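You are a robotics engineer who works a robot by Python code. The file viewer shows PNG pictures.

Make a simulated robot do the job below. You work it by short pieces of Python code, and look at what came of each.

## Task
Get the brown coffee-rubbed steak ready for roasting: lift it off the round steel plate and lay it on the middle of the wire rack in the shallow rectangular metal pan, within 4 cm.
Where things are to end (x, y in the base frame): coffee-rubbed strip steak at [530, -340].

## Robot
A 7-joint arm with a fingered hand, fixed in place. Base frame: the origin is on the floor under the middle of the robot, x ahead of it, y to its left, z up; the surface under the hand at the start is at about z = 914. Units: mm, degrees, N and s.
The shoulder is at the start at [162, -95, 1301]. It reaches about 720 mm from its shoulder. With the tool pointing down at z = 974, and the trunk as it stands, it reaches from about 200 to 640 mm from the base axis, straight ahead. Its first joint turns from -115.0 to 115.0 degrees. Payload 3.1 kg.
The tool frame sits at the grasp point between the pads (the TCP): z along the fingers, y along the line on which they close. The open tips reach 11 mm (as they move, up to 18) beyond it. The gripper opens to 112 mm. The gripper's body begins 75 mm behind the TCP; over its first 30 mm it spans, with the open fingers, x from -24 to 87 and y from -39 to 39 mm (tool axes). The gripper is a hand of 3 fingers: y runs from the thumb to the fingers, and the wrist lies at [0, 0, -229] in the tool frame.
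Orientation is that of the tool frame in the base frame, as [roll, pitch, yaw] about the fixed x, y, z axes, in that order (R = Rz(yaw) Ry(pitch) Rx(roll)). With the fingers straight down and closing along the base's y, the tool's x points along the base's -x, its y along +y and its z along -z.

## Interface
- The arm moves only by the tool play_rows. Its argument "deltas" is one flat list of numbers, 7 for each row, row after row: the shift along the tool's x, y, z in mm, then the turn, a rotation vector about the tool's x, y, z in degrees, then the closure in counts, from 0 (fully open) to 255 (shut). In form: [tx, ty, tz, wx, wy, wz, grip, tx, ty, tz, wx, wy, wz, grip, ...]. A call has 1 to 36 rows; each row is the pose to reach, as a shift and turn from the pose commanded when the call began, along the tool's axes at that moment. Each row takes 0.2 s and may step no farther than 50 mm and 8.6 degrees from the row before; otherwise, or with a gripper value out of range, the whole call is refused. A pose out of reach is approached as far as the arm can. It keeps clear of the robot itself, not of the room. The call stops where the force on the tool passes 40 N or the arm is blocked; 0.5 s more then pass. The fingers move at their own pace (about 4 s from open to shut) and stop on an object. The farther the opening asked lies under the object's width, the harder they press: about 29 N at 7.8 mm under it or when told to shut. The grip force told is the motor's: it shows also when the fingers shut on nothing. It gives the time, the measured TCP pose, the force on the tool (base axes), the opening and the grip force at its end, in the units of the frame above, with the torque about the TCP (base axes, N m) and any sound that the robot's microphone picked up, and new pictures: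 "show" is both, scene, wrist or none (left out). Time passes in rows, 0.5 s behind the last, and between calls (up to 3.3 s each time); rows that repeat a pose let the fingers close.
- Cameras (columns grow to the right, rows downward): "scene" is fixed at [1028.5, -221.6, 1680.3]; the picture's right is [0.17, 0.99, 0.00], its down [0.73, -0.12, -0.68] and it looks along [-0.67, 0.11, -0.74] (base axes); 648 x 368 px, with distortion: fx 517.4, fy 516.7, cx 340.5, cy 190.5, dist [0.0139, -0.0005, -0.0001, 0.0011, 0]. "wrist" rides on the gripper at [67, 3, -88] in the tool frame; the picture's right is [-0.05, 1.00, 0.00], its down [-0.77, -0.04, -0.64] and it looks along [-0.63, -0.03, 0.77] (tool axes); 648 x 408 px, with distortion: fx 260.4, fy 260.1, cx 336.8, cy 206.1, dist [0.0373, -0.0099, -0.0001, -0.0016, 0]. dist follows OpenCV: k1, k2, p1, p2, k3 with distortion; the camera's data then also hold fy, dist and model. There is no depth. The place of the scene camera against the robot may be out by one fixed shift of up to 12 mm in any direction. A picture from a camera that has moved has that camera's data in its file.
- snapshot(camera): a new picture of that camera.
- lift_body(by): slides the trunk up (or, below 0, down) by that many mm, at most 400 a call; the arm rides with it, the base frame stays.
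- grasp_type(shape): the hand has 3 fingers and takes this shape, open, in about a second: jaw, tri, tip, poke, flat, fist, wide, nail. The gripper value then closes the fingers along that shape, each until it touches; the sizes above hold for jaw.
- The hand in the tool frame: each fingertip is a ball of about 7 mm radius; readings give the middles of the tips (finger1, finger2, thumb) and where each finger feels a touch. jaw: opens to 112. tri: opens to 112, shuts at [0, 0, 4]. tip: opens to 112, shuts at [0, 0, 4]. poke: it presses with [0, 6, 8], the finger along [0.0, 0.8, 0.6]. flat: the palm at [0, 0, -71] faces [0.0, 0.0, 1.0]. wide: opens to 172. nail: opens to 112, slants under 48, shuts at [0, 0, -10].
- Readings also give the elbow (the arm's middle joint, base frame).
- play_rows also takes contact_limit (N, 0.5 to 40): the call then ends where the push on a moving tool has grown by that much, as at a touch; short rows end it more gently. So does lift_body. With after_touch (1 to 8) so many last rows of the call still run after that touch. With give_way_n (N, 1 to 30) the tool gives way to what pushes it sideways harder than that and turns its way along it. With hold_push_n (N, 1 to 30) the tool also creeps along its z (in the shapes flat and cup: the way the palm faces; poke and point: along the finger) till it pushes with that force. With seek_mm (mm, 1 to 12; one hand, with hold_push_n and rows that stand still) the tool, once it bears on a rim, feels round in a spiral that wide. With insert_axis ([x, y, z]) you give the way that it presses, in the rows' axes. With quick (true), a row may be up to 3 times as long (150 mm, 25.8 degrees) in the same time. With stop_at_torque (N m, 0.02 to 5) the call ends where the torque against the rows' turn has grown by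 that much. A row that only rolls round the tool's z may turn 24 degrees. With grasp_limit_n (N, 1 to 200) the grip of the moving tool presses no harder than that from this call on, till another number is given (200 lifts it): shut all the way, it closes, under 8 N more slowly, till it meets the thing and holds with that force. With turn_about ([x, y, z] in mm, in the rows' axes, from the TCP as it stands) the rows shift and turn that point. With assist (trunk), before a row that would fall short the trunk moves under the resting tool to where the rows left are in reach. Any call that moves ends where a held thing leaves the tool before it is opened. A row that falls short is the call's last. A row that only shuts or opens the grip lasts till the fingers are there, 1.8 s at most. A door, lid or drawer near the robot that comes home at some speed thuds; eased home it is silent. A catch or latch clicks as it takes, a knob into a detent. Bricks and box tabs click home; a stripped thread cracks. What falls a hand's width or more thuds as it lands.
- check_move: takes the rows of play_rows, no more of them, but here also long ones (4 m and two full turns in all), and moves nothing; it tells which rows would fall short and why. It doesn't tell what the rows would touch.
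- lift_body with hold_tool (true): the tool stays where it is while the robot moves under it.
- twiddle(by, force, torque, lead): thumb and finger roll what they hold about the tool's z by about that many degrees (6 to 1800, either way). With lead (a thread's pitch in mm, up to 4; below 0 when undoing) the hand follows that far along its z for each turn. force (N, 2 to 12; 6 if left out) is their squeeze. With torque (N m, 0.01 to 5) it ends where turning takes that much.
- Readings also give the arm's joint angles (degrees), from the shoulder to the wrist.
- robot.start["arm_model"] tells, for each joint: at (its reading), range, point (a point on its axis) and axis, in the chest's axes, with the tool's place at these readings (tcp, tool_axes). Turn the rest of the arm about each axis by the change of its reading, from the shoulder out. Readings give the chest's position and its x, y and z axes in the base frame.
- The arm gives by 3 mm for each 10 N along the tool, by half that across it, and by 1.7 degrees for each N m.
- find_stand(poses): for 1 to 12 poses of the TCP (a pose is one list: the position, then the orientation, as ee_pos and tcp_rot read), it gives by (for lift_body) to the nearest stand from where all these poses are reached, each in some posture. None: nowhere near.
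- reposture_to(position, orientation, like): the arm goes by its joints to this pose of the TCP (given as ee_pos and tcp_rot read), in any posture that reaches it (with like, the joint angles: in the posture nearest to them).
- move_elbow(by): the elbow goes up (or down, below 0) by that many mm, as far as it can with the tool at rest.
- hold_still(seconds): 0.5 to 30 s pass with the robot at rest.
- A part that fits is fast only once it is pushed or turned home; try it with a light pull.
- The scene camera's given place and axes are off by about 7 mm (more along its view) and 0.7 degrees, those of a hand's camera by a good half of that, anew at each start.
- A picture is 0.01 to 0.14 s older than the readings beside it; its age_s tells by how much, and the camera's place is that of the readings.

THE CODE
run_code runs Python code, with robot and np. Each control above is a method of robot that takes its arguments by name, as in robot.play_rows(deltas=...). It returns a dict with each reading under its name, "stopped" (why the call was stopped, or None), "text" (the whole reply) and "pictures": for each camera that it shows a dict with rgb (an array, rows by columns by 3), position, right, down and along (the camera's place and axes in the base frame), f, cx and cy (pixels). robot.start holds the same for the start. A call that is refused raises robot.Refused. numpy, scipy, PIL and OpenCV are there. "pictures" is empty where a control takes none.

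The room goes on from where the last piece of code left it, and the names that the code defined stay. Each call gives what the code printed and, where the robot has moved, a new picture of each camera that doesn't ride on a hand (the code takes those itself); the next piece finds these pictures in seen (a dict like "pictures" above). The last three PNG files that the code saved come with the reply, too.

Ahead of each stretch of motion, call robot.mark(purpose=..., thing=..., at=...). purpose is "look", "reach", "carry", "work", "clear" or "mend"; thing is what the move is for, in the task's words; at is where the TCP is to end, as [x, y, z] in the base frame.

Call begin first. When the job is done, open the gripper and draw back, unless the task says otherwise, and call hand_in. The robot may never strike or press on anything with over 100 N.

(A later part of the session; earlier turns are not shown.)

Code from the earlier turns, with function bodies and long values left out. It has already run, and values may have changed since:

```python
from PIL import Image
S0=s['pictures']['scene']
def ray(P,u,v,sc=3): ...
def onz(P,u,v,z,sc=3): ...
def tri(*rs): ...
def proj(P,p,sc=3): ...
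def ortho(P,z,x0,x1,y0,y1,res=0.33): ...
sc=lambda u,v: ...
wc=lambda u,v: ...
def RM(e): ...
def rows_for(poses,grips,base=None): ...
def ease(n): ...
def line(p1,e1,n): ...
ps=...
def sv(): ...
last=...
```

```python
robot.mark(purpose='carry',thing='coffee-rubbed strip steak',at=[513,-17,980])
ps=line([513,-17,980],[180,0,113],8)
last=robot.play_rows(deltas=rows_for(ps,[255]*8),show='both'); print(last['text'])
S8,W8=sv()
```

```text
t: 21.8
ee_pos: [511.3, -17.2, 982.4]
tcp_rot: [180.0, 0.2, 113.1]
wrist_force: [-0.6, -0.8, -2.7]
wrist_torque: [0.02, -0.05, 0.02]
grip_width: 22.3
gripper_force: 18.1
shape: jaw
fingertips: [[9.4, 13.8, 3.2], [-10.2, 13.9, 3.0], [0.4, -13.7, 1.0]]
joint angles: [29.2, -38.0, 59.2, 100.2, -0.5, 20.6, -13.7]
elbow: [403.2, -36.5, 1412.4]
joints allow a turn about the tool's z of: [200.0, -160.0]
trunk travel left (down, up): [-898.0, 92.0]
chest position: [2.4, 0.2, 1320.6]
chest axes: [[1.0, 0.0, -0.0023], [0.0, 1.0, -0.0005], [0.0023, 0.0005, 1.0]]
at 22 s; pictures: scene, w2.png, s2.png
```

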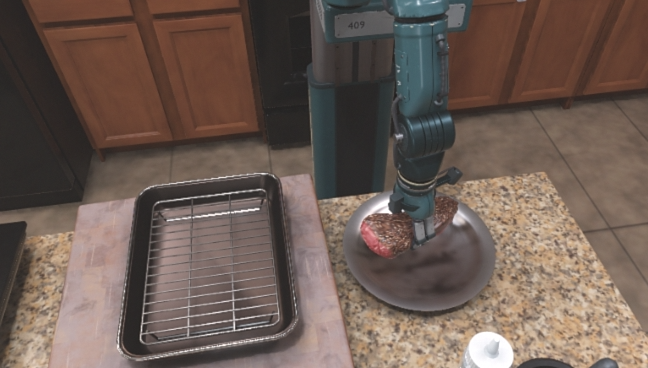

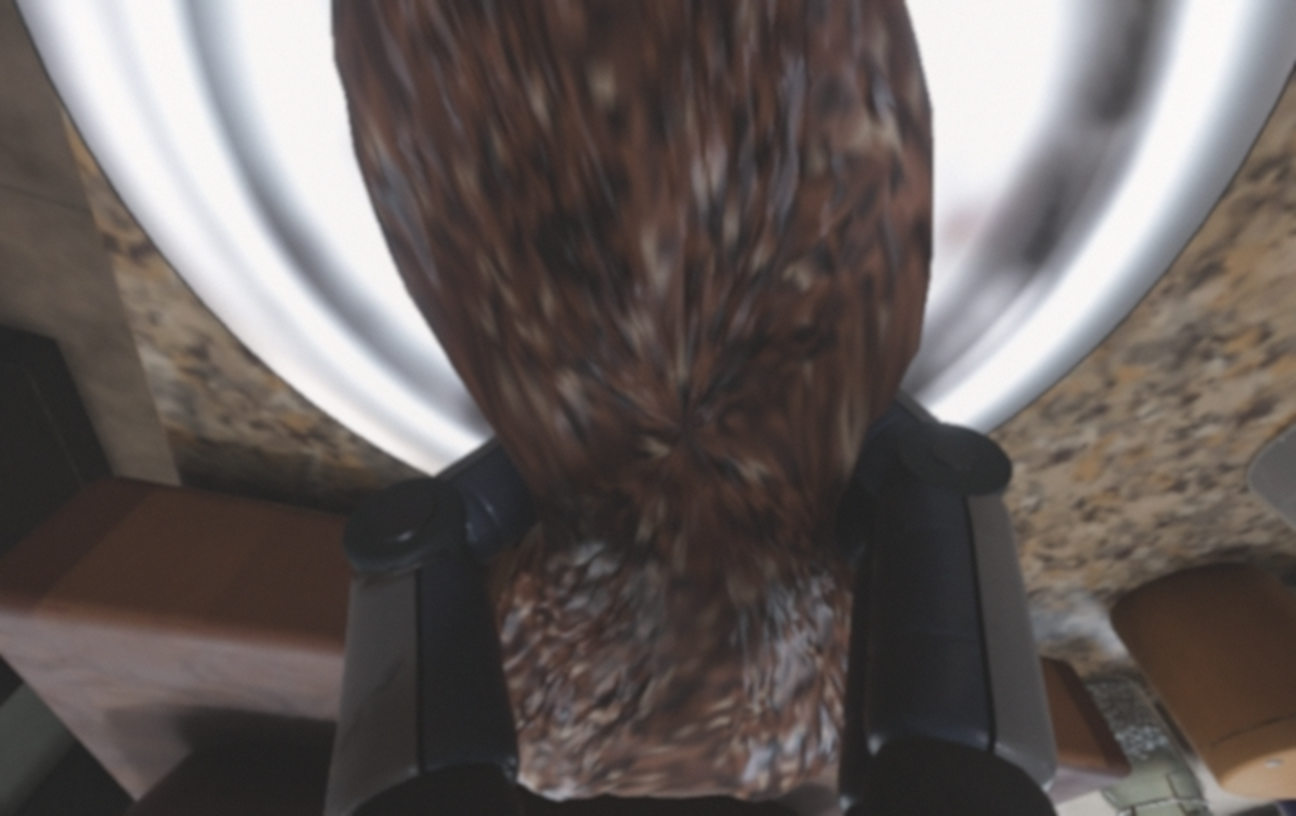

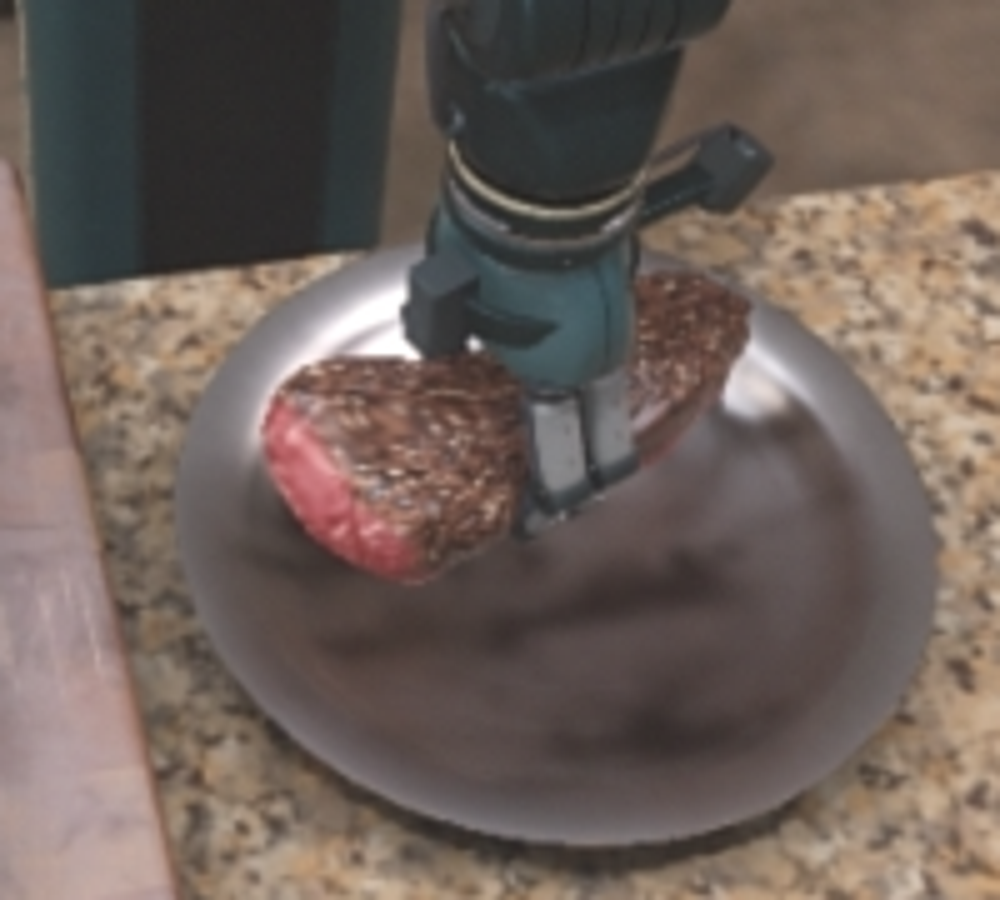

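```python
robot.mark(purpose='carry',thing='coffee-rubbed strip steak',at=[536,-341,1034])
B=np.array([last['ee_pos'],[511,-17,1130],[515,-90,1110],[536,-330,1125],[536,-341,1072]],float)
from math import comb
tt=np.linspace(0,1,400); C=sum(comb(4,i)*((1-tt)**(4-i)*tt**i)[:,None]*B[i] for i in range(5))
L=np.r_[0,np.cumsum(np.linalg.norm(np.diff(C,axis=0),axis=1))]
n=24; ps=[]
for s in ease(n):
    p=np.array([np.interp(s*L[-1],L,C[:,k]) for k in range(3)]); ps.append((p,RM([180,0,113+67*s])))
d=rows_for(ps,[255]*n); ck=robot.check_move(deltas=d); print(ck['text']); print(np.array([p for p,_ in ps])[::2])
if 'every row is in reach' in ck['text']:
    last=robot.play_rows(deltas=d,show='both'); print(last['text'])
    S9,W9=sv()
```

```text
every row is in reach
fingertips at the last pose, as now bent (base frame): [[527.0, -327.0, 1068.0], [547.0, -327.0, 1068.0], [537.0, -355.0, 1070.0]]
[[ 511.3  -17.2  984.2]
 [ 511.3  -17.5  998.2]
 [ 511.4  -20.4 1025.1]
 [ 512.2  -33.2 1060.9]
 [ 514.6  -68.1 1091.2]
 [ 518.4 -118.1 1105.5]
 [ 522.6 -171.9 1109.9]
 [ 526.8 -224.  1109. ]
 [ 530.6 -270.5 1104.2]
 [ 533.6 -307.8 1096.1]
 [ 535.5 -332.1 1084.7]
 [ 536.  -340.5 1073.7]]
t: 27.6
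ee_pos: [537.0, -340.8, 1071.6]
tcp_rot: [-179.8, 0.1, 179.7]
wrist_force: [0.6, 0.2, -2.7]
wrist_torque: [0.02, -0.05, 0.01]
grip_width: 18.2
gripper_force: 18.5
shape: jaw
fingertips: [[10.0, 10.1, 1.9], [-9.7, 9.7, 2.4], [-0.7, -10.8, -0.3]]
joint angles: [46.9, -14.9, 67.6, 50.7, -0.1, 61.4, -121.8]
elbow: [350.2, -225.5, 1381.0]
joints allow a turn about the tool's z of: [300.0, -50.0]
trunk travel left (down, up): [-898.0, 92.0]
chest position: [2.6, -1.6, 1320.4]
chest axes: [[1.0, 0.0, -0.002], [0.0, 1.0, 0.0012], [0.002, -0.0012, 1.0]]
at 28 s; pictures: scene, w2.png, s2.png
```

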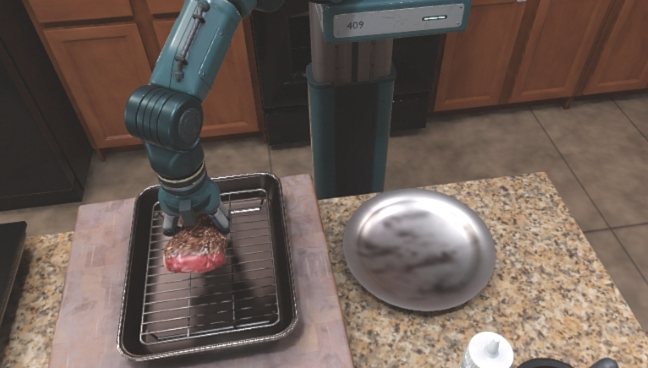

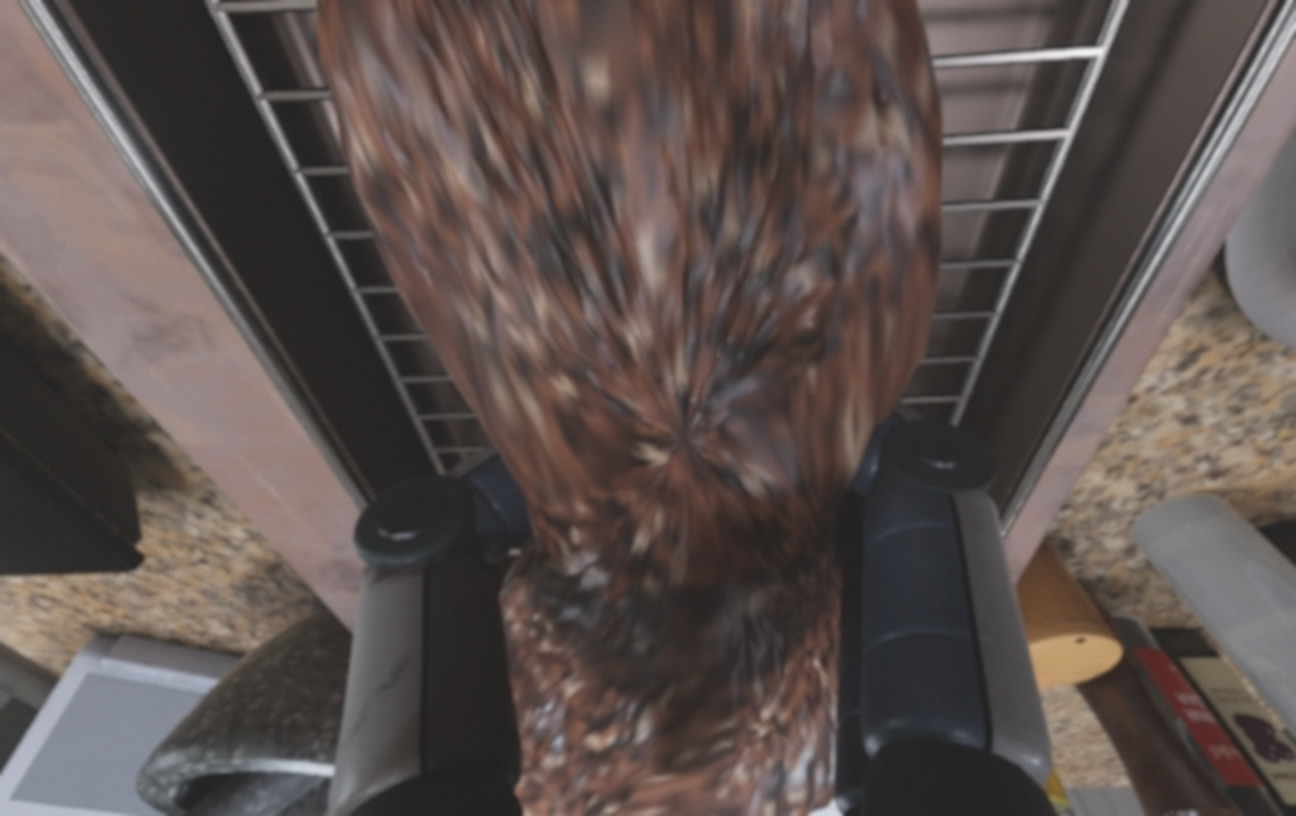

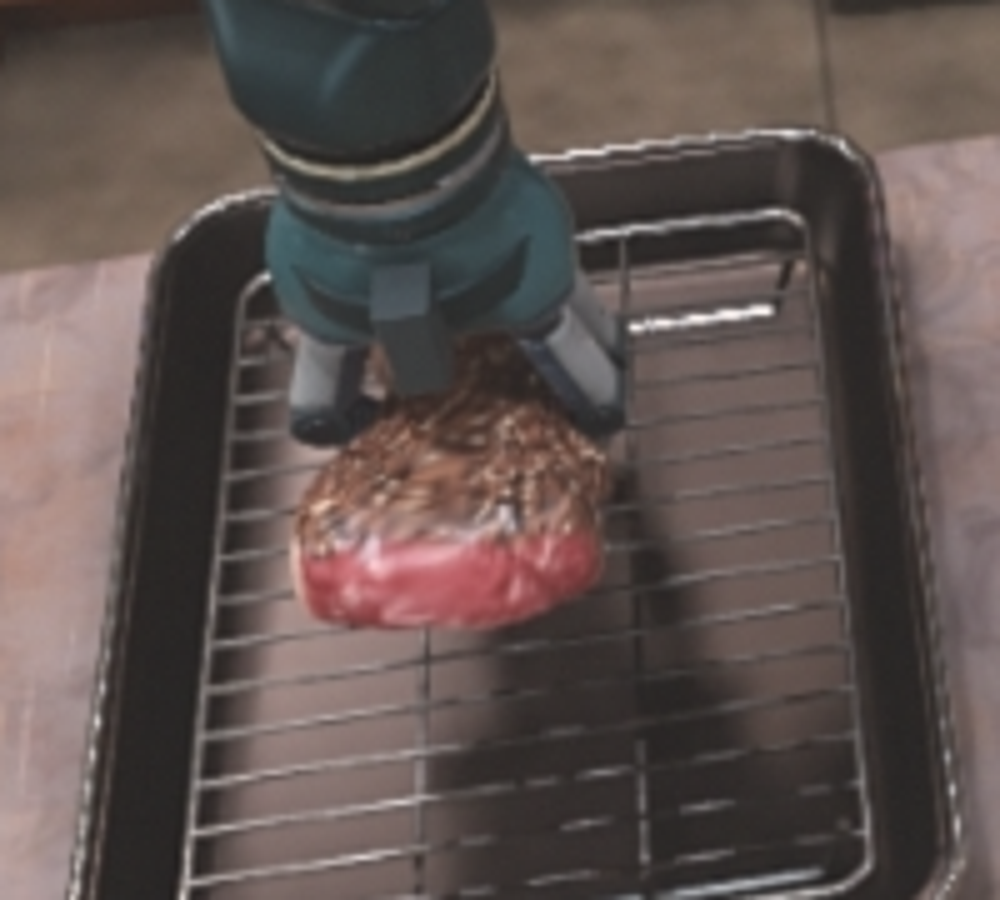

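```python
for z in (1010,1014,1018,1022):
    a=[onz(W9,u,v,z,2)[:2] for u,v in [(260,97),(296,172),(403,381),(1102,52),(1068,134),(963,399)]]
    s_=[onz(S0,u,v,z)[:2] for u,v in [(443,805),(820,770)]]
    print(z,a,'w',a[4][1]-a[1][1],'scene w',s_[1][1]-s_[0][1])
```

```text
1010 [array([ 490.5, -439.5]), array([ 507.6, -439.7]), array([ 576.5, -438.2]), array([ 490.9, -238.3]), array([ 508. , -238.6]), array([ 593.8, -238.6])] w 201.13902078386076 scene w 193.0611409117159
1014 [array([ 490. , -436.8]), array([ 506.6, -437. ]), array([ 573.7, -435.5]), array([ 490.4, -240.9]), array([ 507. , -241.2]), array([ 590.6, -241.2])] w 195.77173537268368 scene w 191.90905294566062
1018 [array([ 489.5, -434. ]), array([ 505.7, -434.3]), array([ 570.9, -432.8]), array([ 489.9, -243.6]), array([ 506. , -243.9]), array([ 587.3, -243.8])] w 190.4044499615066 scene w 190.7569649796053
1022 [array([ 489. , -431.3]), array([ 504.7, -431.5]), array([ 568.1, -430.1]), array([ 489.4, -246.2]), array([ 505. , -246.5]), array([ 584. , -246.4])] w 185.03716455032958 scene w 189.60487701355007
at 28 s; pictures: none, as the robot has not moved
```

```python
robot.mark(purpose='carry',thing='coffee-rubbed strip steak',at=[537,-340,1034])
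p0=np.array(last['ee_pos'])
ps=[(p0+(np.array([537,-340,1034])-p0)*s,RM([180,0,180])) for s in np.linspace(0,1,9)[1:]]
last=robot.play_rows(deltas=rows_for(ps,[255]*8),contact_limit=6,show='both'); print(last['text'])
S10,W10=sv()
```

```text
t: 29.6
ee_pos: [536.4, -340.3, 1033.3]
tcp_rot: [179.7, 0.1, -179.7]
wrist_force: [0.9, 0.1, -3.7]
wrist_torque: [-0.01, -0.03, 0.0]
grip_width: 17.7
gripper_force: 18.1
shape: jaw
fingertips: [[10.0, 10.1, 1.9], [-9.7, 9.7, 2.4], [-0.7, -10.8, -0.3]]
joint angles: [46.2, -13.7, 73.7, 48.3, 0.5, 58.1, -123.1]
elbow: [354.3, -227.9, 1353.9]
joints allow a turn about the tool's z of: [300.0, -50.0]
trunk travel left (down, up): [-898.0, 92.0]
chest position: [2.7, -1.7, 1320.4]
chest axes: [[1.0, 0.0, -0.0022], [0.0, 1.0, 0.0013], [0.0022, -0.0013, 1.0]]
at 30 s; pictures: scene, w2.png, s2.png
```

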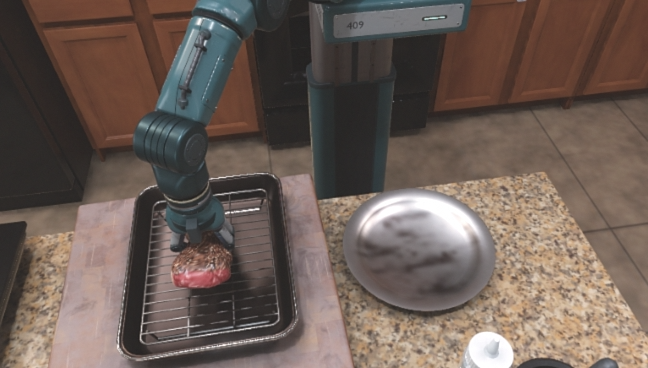

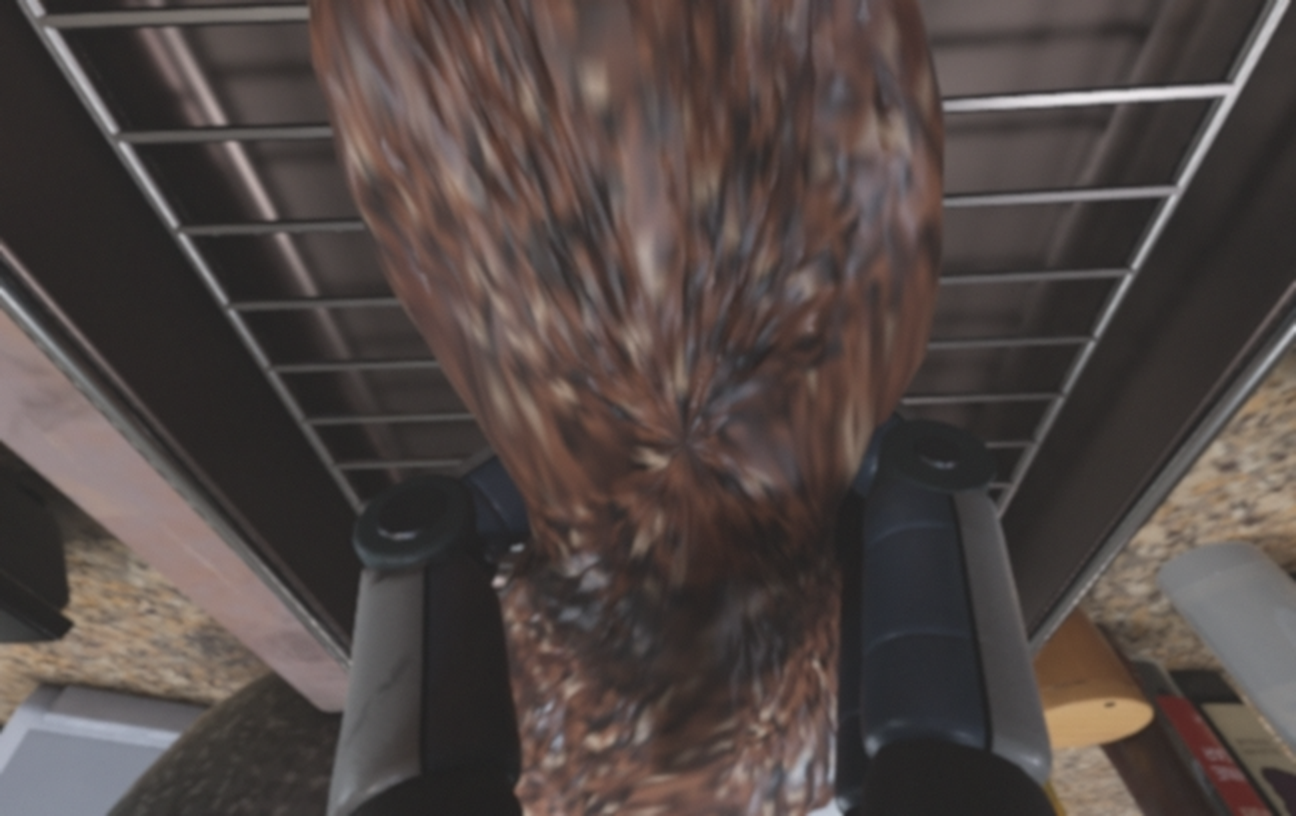

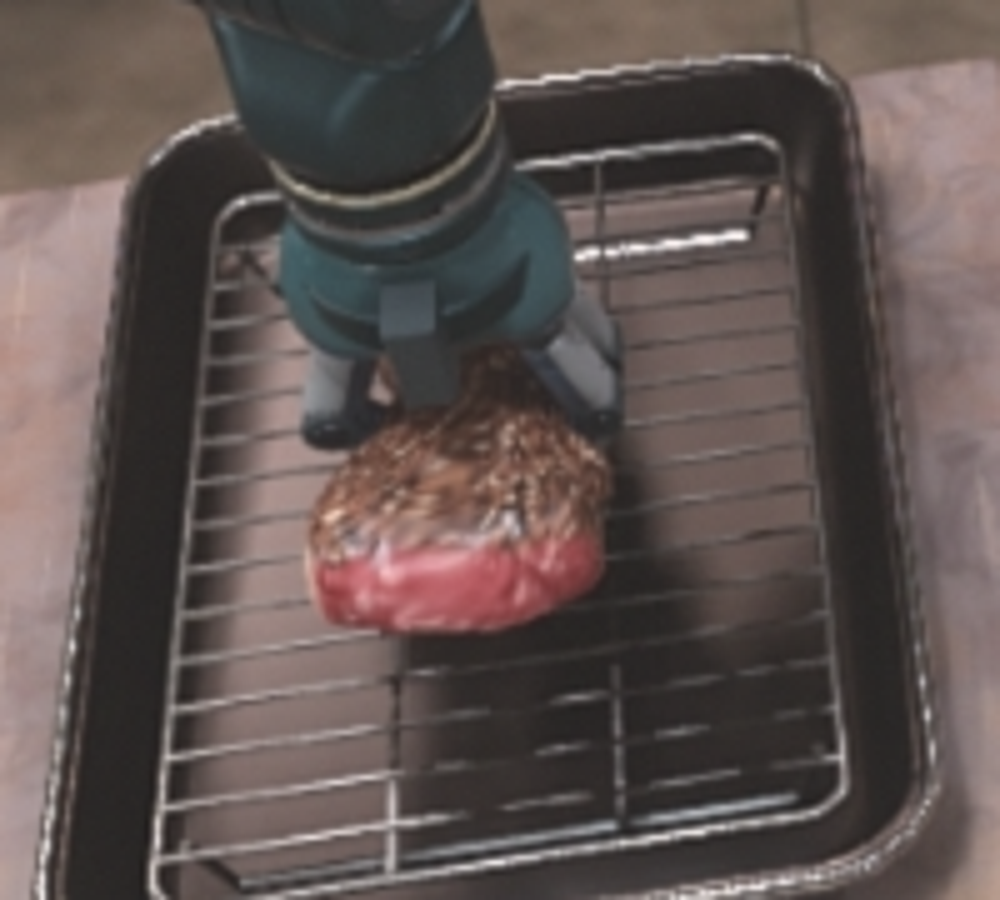

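```python
robot.mark(purpose='clear',thing='coffee-rubbed strip steak',at=[537,-340,1035])
gs=np.linspace(205,15,13); d=[]
for i,g in enumerate(gs): d+=[0,0,-min(1.5,0.3*i),0,0,0,float(round(g))]
last=robot.play_rows(deltas=d,show='both'); print(last['text'])
S11,W11=sv()
```

```text
t: 35.2
ee_pos: [536.6, -340.4, 1035.1]
tcp_rot: [179.7, 0.1, -179.7]
wrist_force: [-0.7, 0.0, -0.4]
mean force: [-0.08, -0.07, -0.01]
wrist_torque: [0.0, -0.02, -0.01]
grip_width: 103.8
gripper_force: 0.0
shape: jaw
fingertips: [[9.5, 59.8, 4.7], [-9.5, 58.6, 4.2], [-0.3, -61.0, 2.7]]
joint angles: [46.1, -13.6, 73.5, 48.0, 0.5, 58.4, -123.1]
elbow: [357.2, -228.4, 1356.2]
joints allow a turn about the tool's z of: [300.0, -50.0]
trunk travel left (down, up): [-898.0, 92.0]
chest position: [2.1, -1.3, 1320.4]
chest axes: [[1.0, 0.0, -0.0017], [0.0, 1.0, 0.001], [0.0017, -0.001, 1.0]]
at 35 s; pictures: scene, w2.png, s2.png
```

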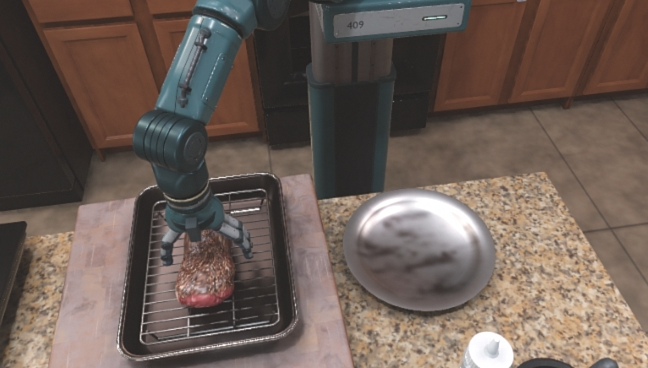

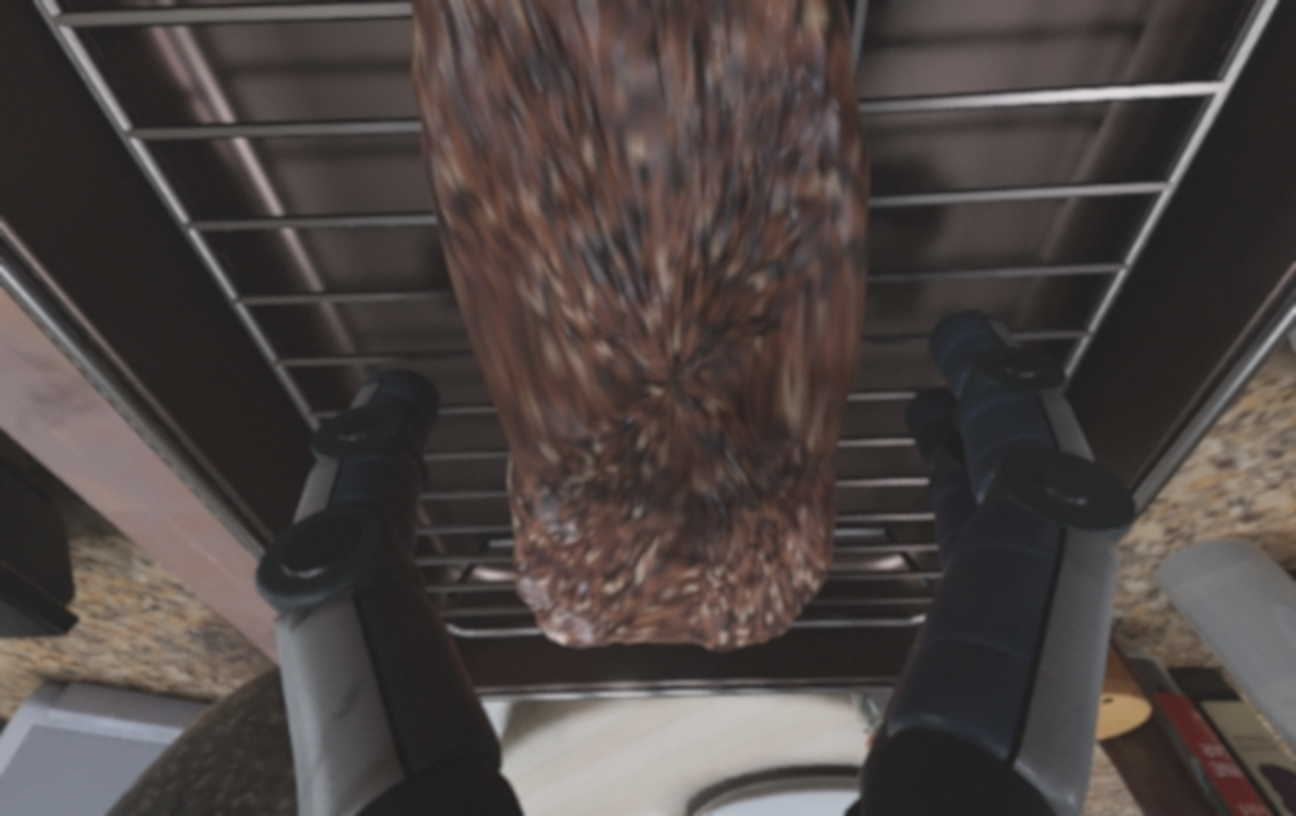

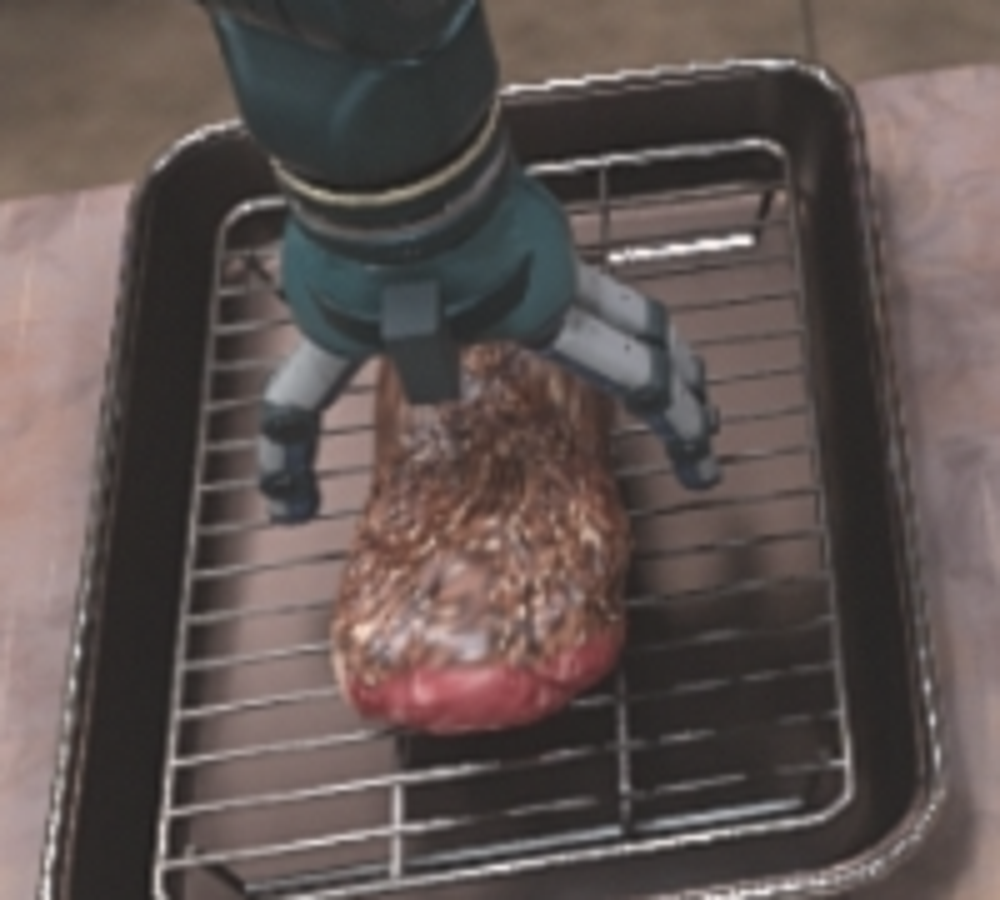

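```python
robot.mark(purpose='clear',thing='coffee-rubbed strip steak',at=[477,-320,1185])
p0=np.array(last['ee_pos'])
ps=[(p0+np.array([-60*s**3,20*s**3,150*s]),RM([180,0,180])) for s in ease(9)]
d=rows_for(ps,[15,10,5]+[0]*6); ck=robot.check_move(deltas=d); print(ck['text'])
if 'every row is in reach' in ck['text']:
    last=robot.play_rows(deltas=d,show='both'); print(last['text'])
    S12=last['pictures']['scene'];W12=last['pictures']['wrist']
    Image.fromarray(np.hstack([ortho(P,1040,340,720,-500,-180,0.4) for P in (S12,W12)])).save('o2.png')
    Image.fromarray(np.vstack([S0['rgb'],S12['rgb']])).resize((1296,1472),Image.LANCZOS).save('cmp.png')
```

```text
every row is in reach
fingertips at the last pose, as now bent (base frame): [[467.0, -260.0, 1181.0], [487.0, -261.0, 1181.0], [477.0, -381.0, 1182.0]]
t: 37.5
ee_pos: [477.9, -320.8, 1184.5]
tcp_rot: [-179.8, 0.0, 179.8]
wrist_force: [-0.6, 0.0, -0.5]
wrist_torque: [-0.02, -0.04, -0.02]
grip_width: 110.3
gripper_force: 0.1
shape: jaw
fingertips: [[10.0, 63.1, 4.4], [-9.7, 62.4, 3.9], [0.4, -63.7, 2.8]]
joint angles: [56.8, -26.0, 39.2, 76.0, -0.1, 64.6, -120.5]
elbow: [287.4, -207.2, 1483.5]
joints allow a turn about the tool's z of: [310.0, -50.0]
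trunk travel left (down, up): [-898.0, 92.0]
chest position: [1.2, -1.0, 1320.3]
chest axes: [[1.0, 0.0, -0.0013], [0.0, 1.0, 0.0009], [0.0013, -0.0009, 1.0]]
at 37 s; pictures: scene, o2.png, cmp.png
```

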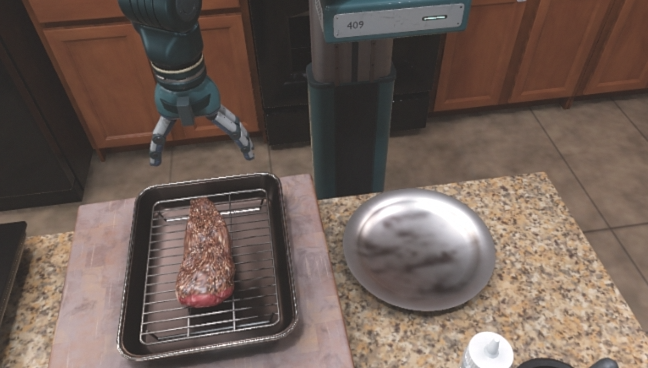

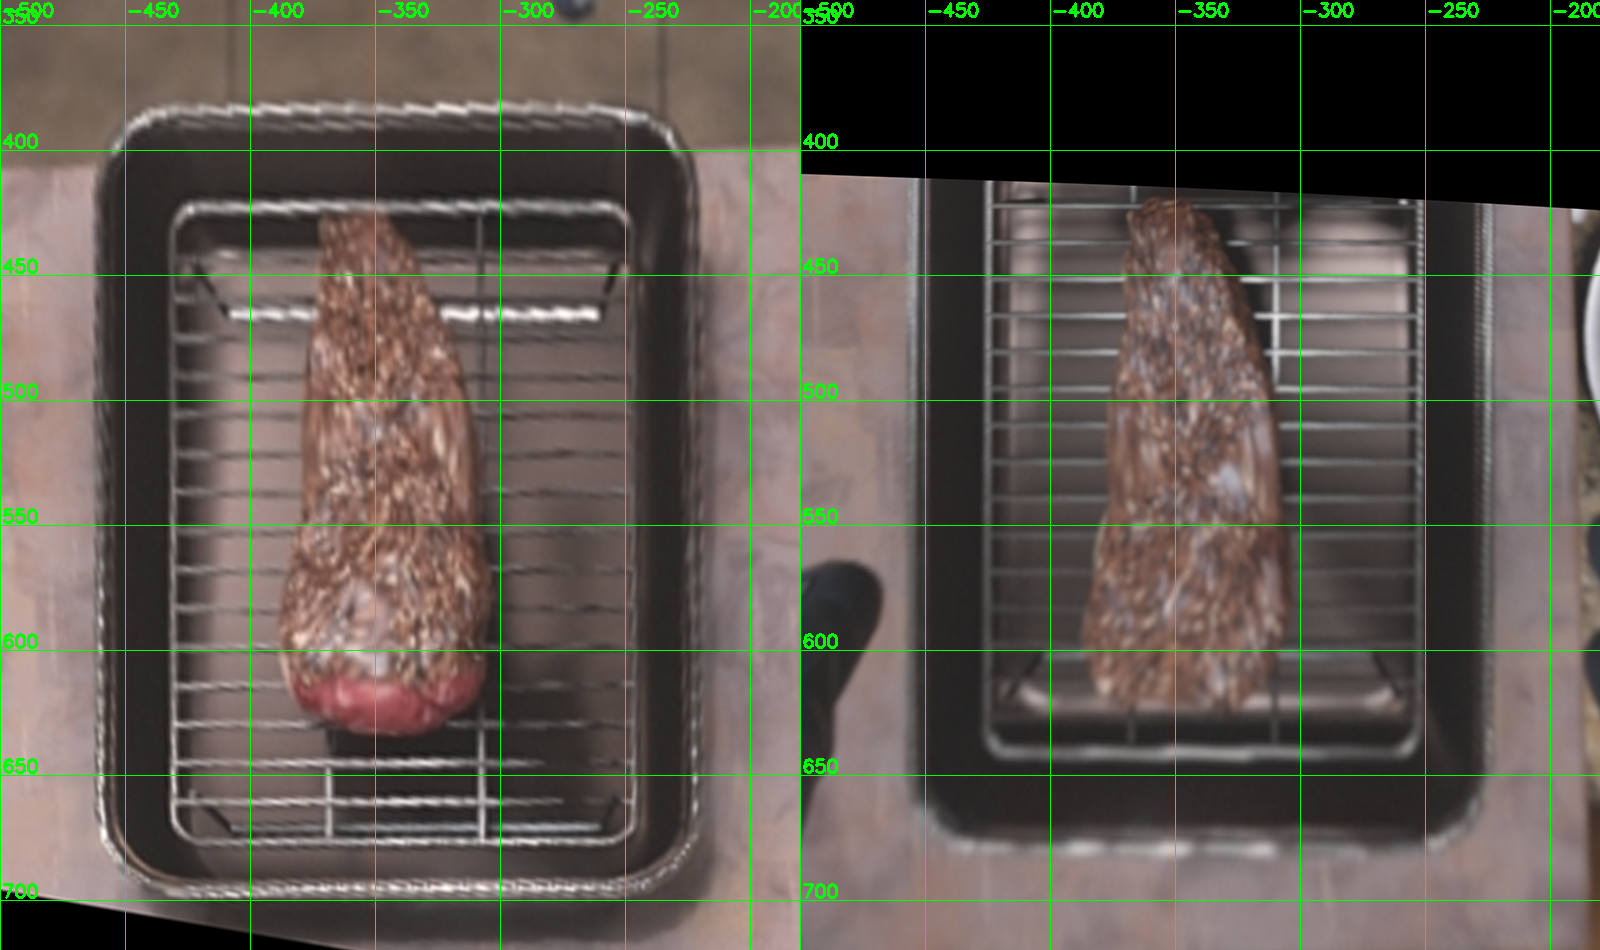

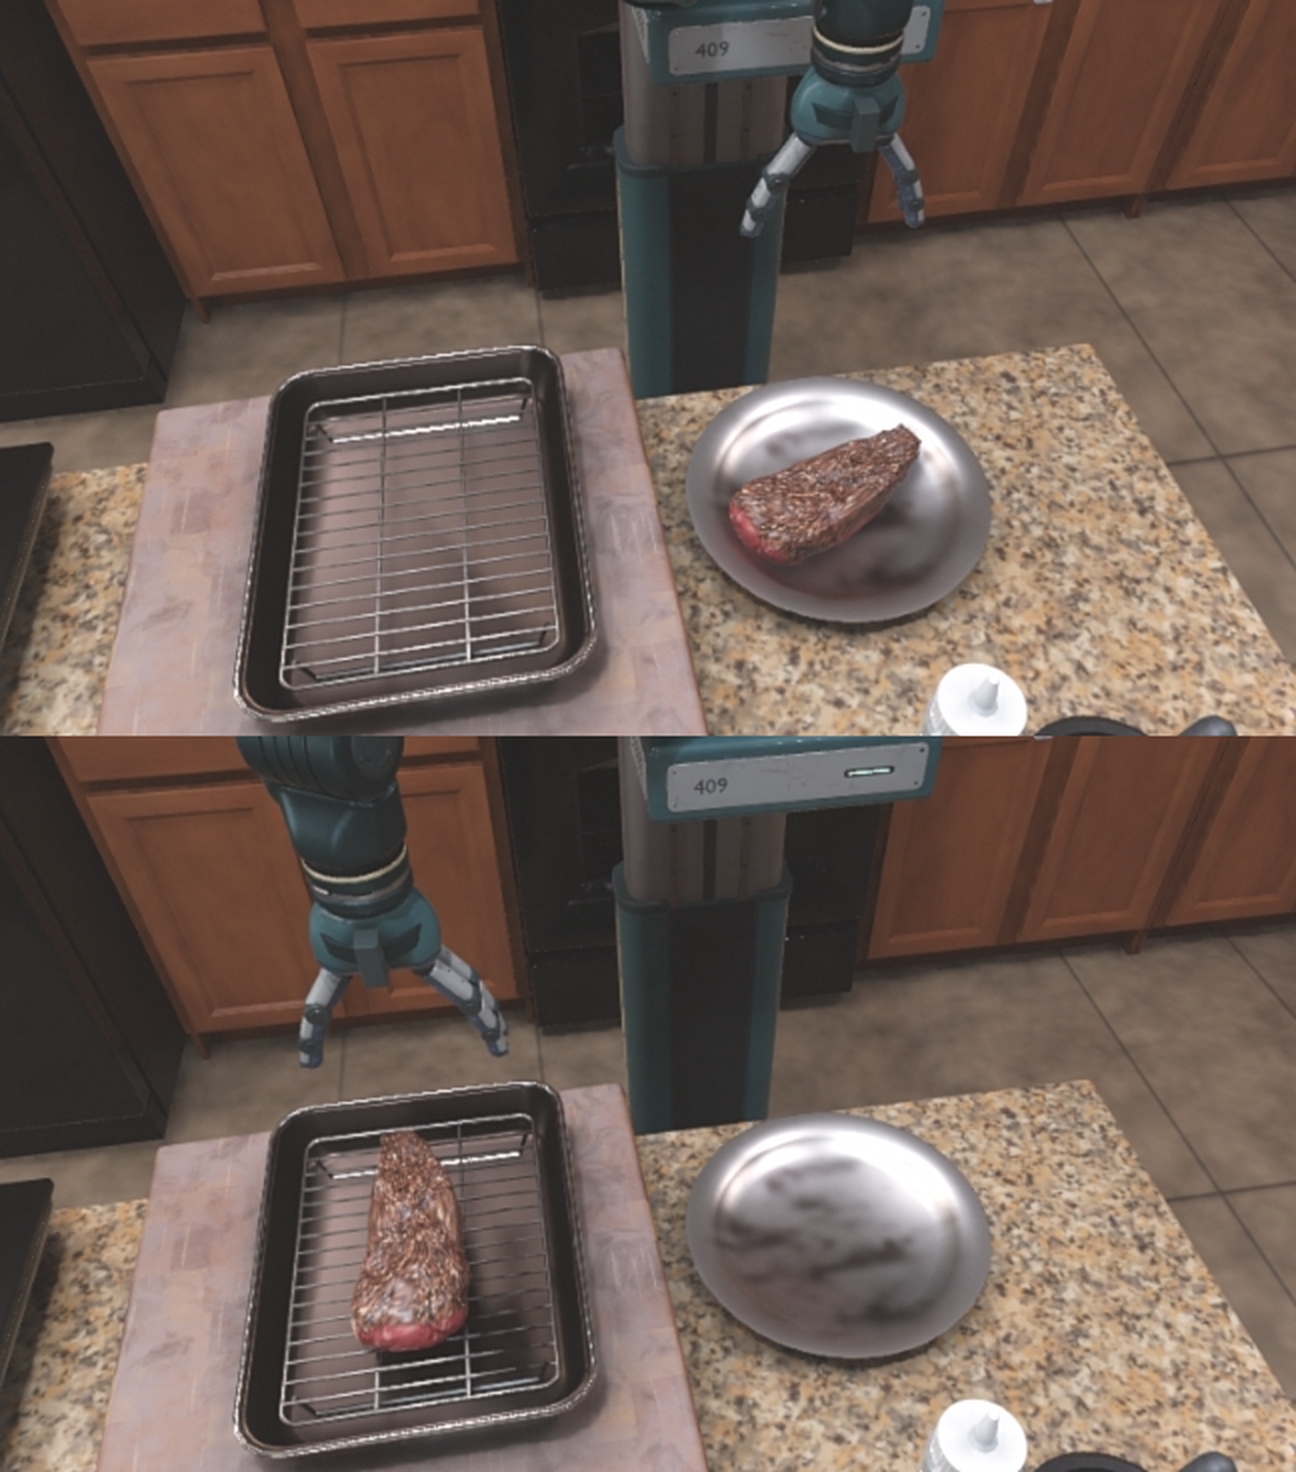

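Request:
hand_in()

```text
Handed in.
```

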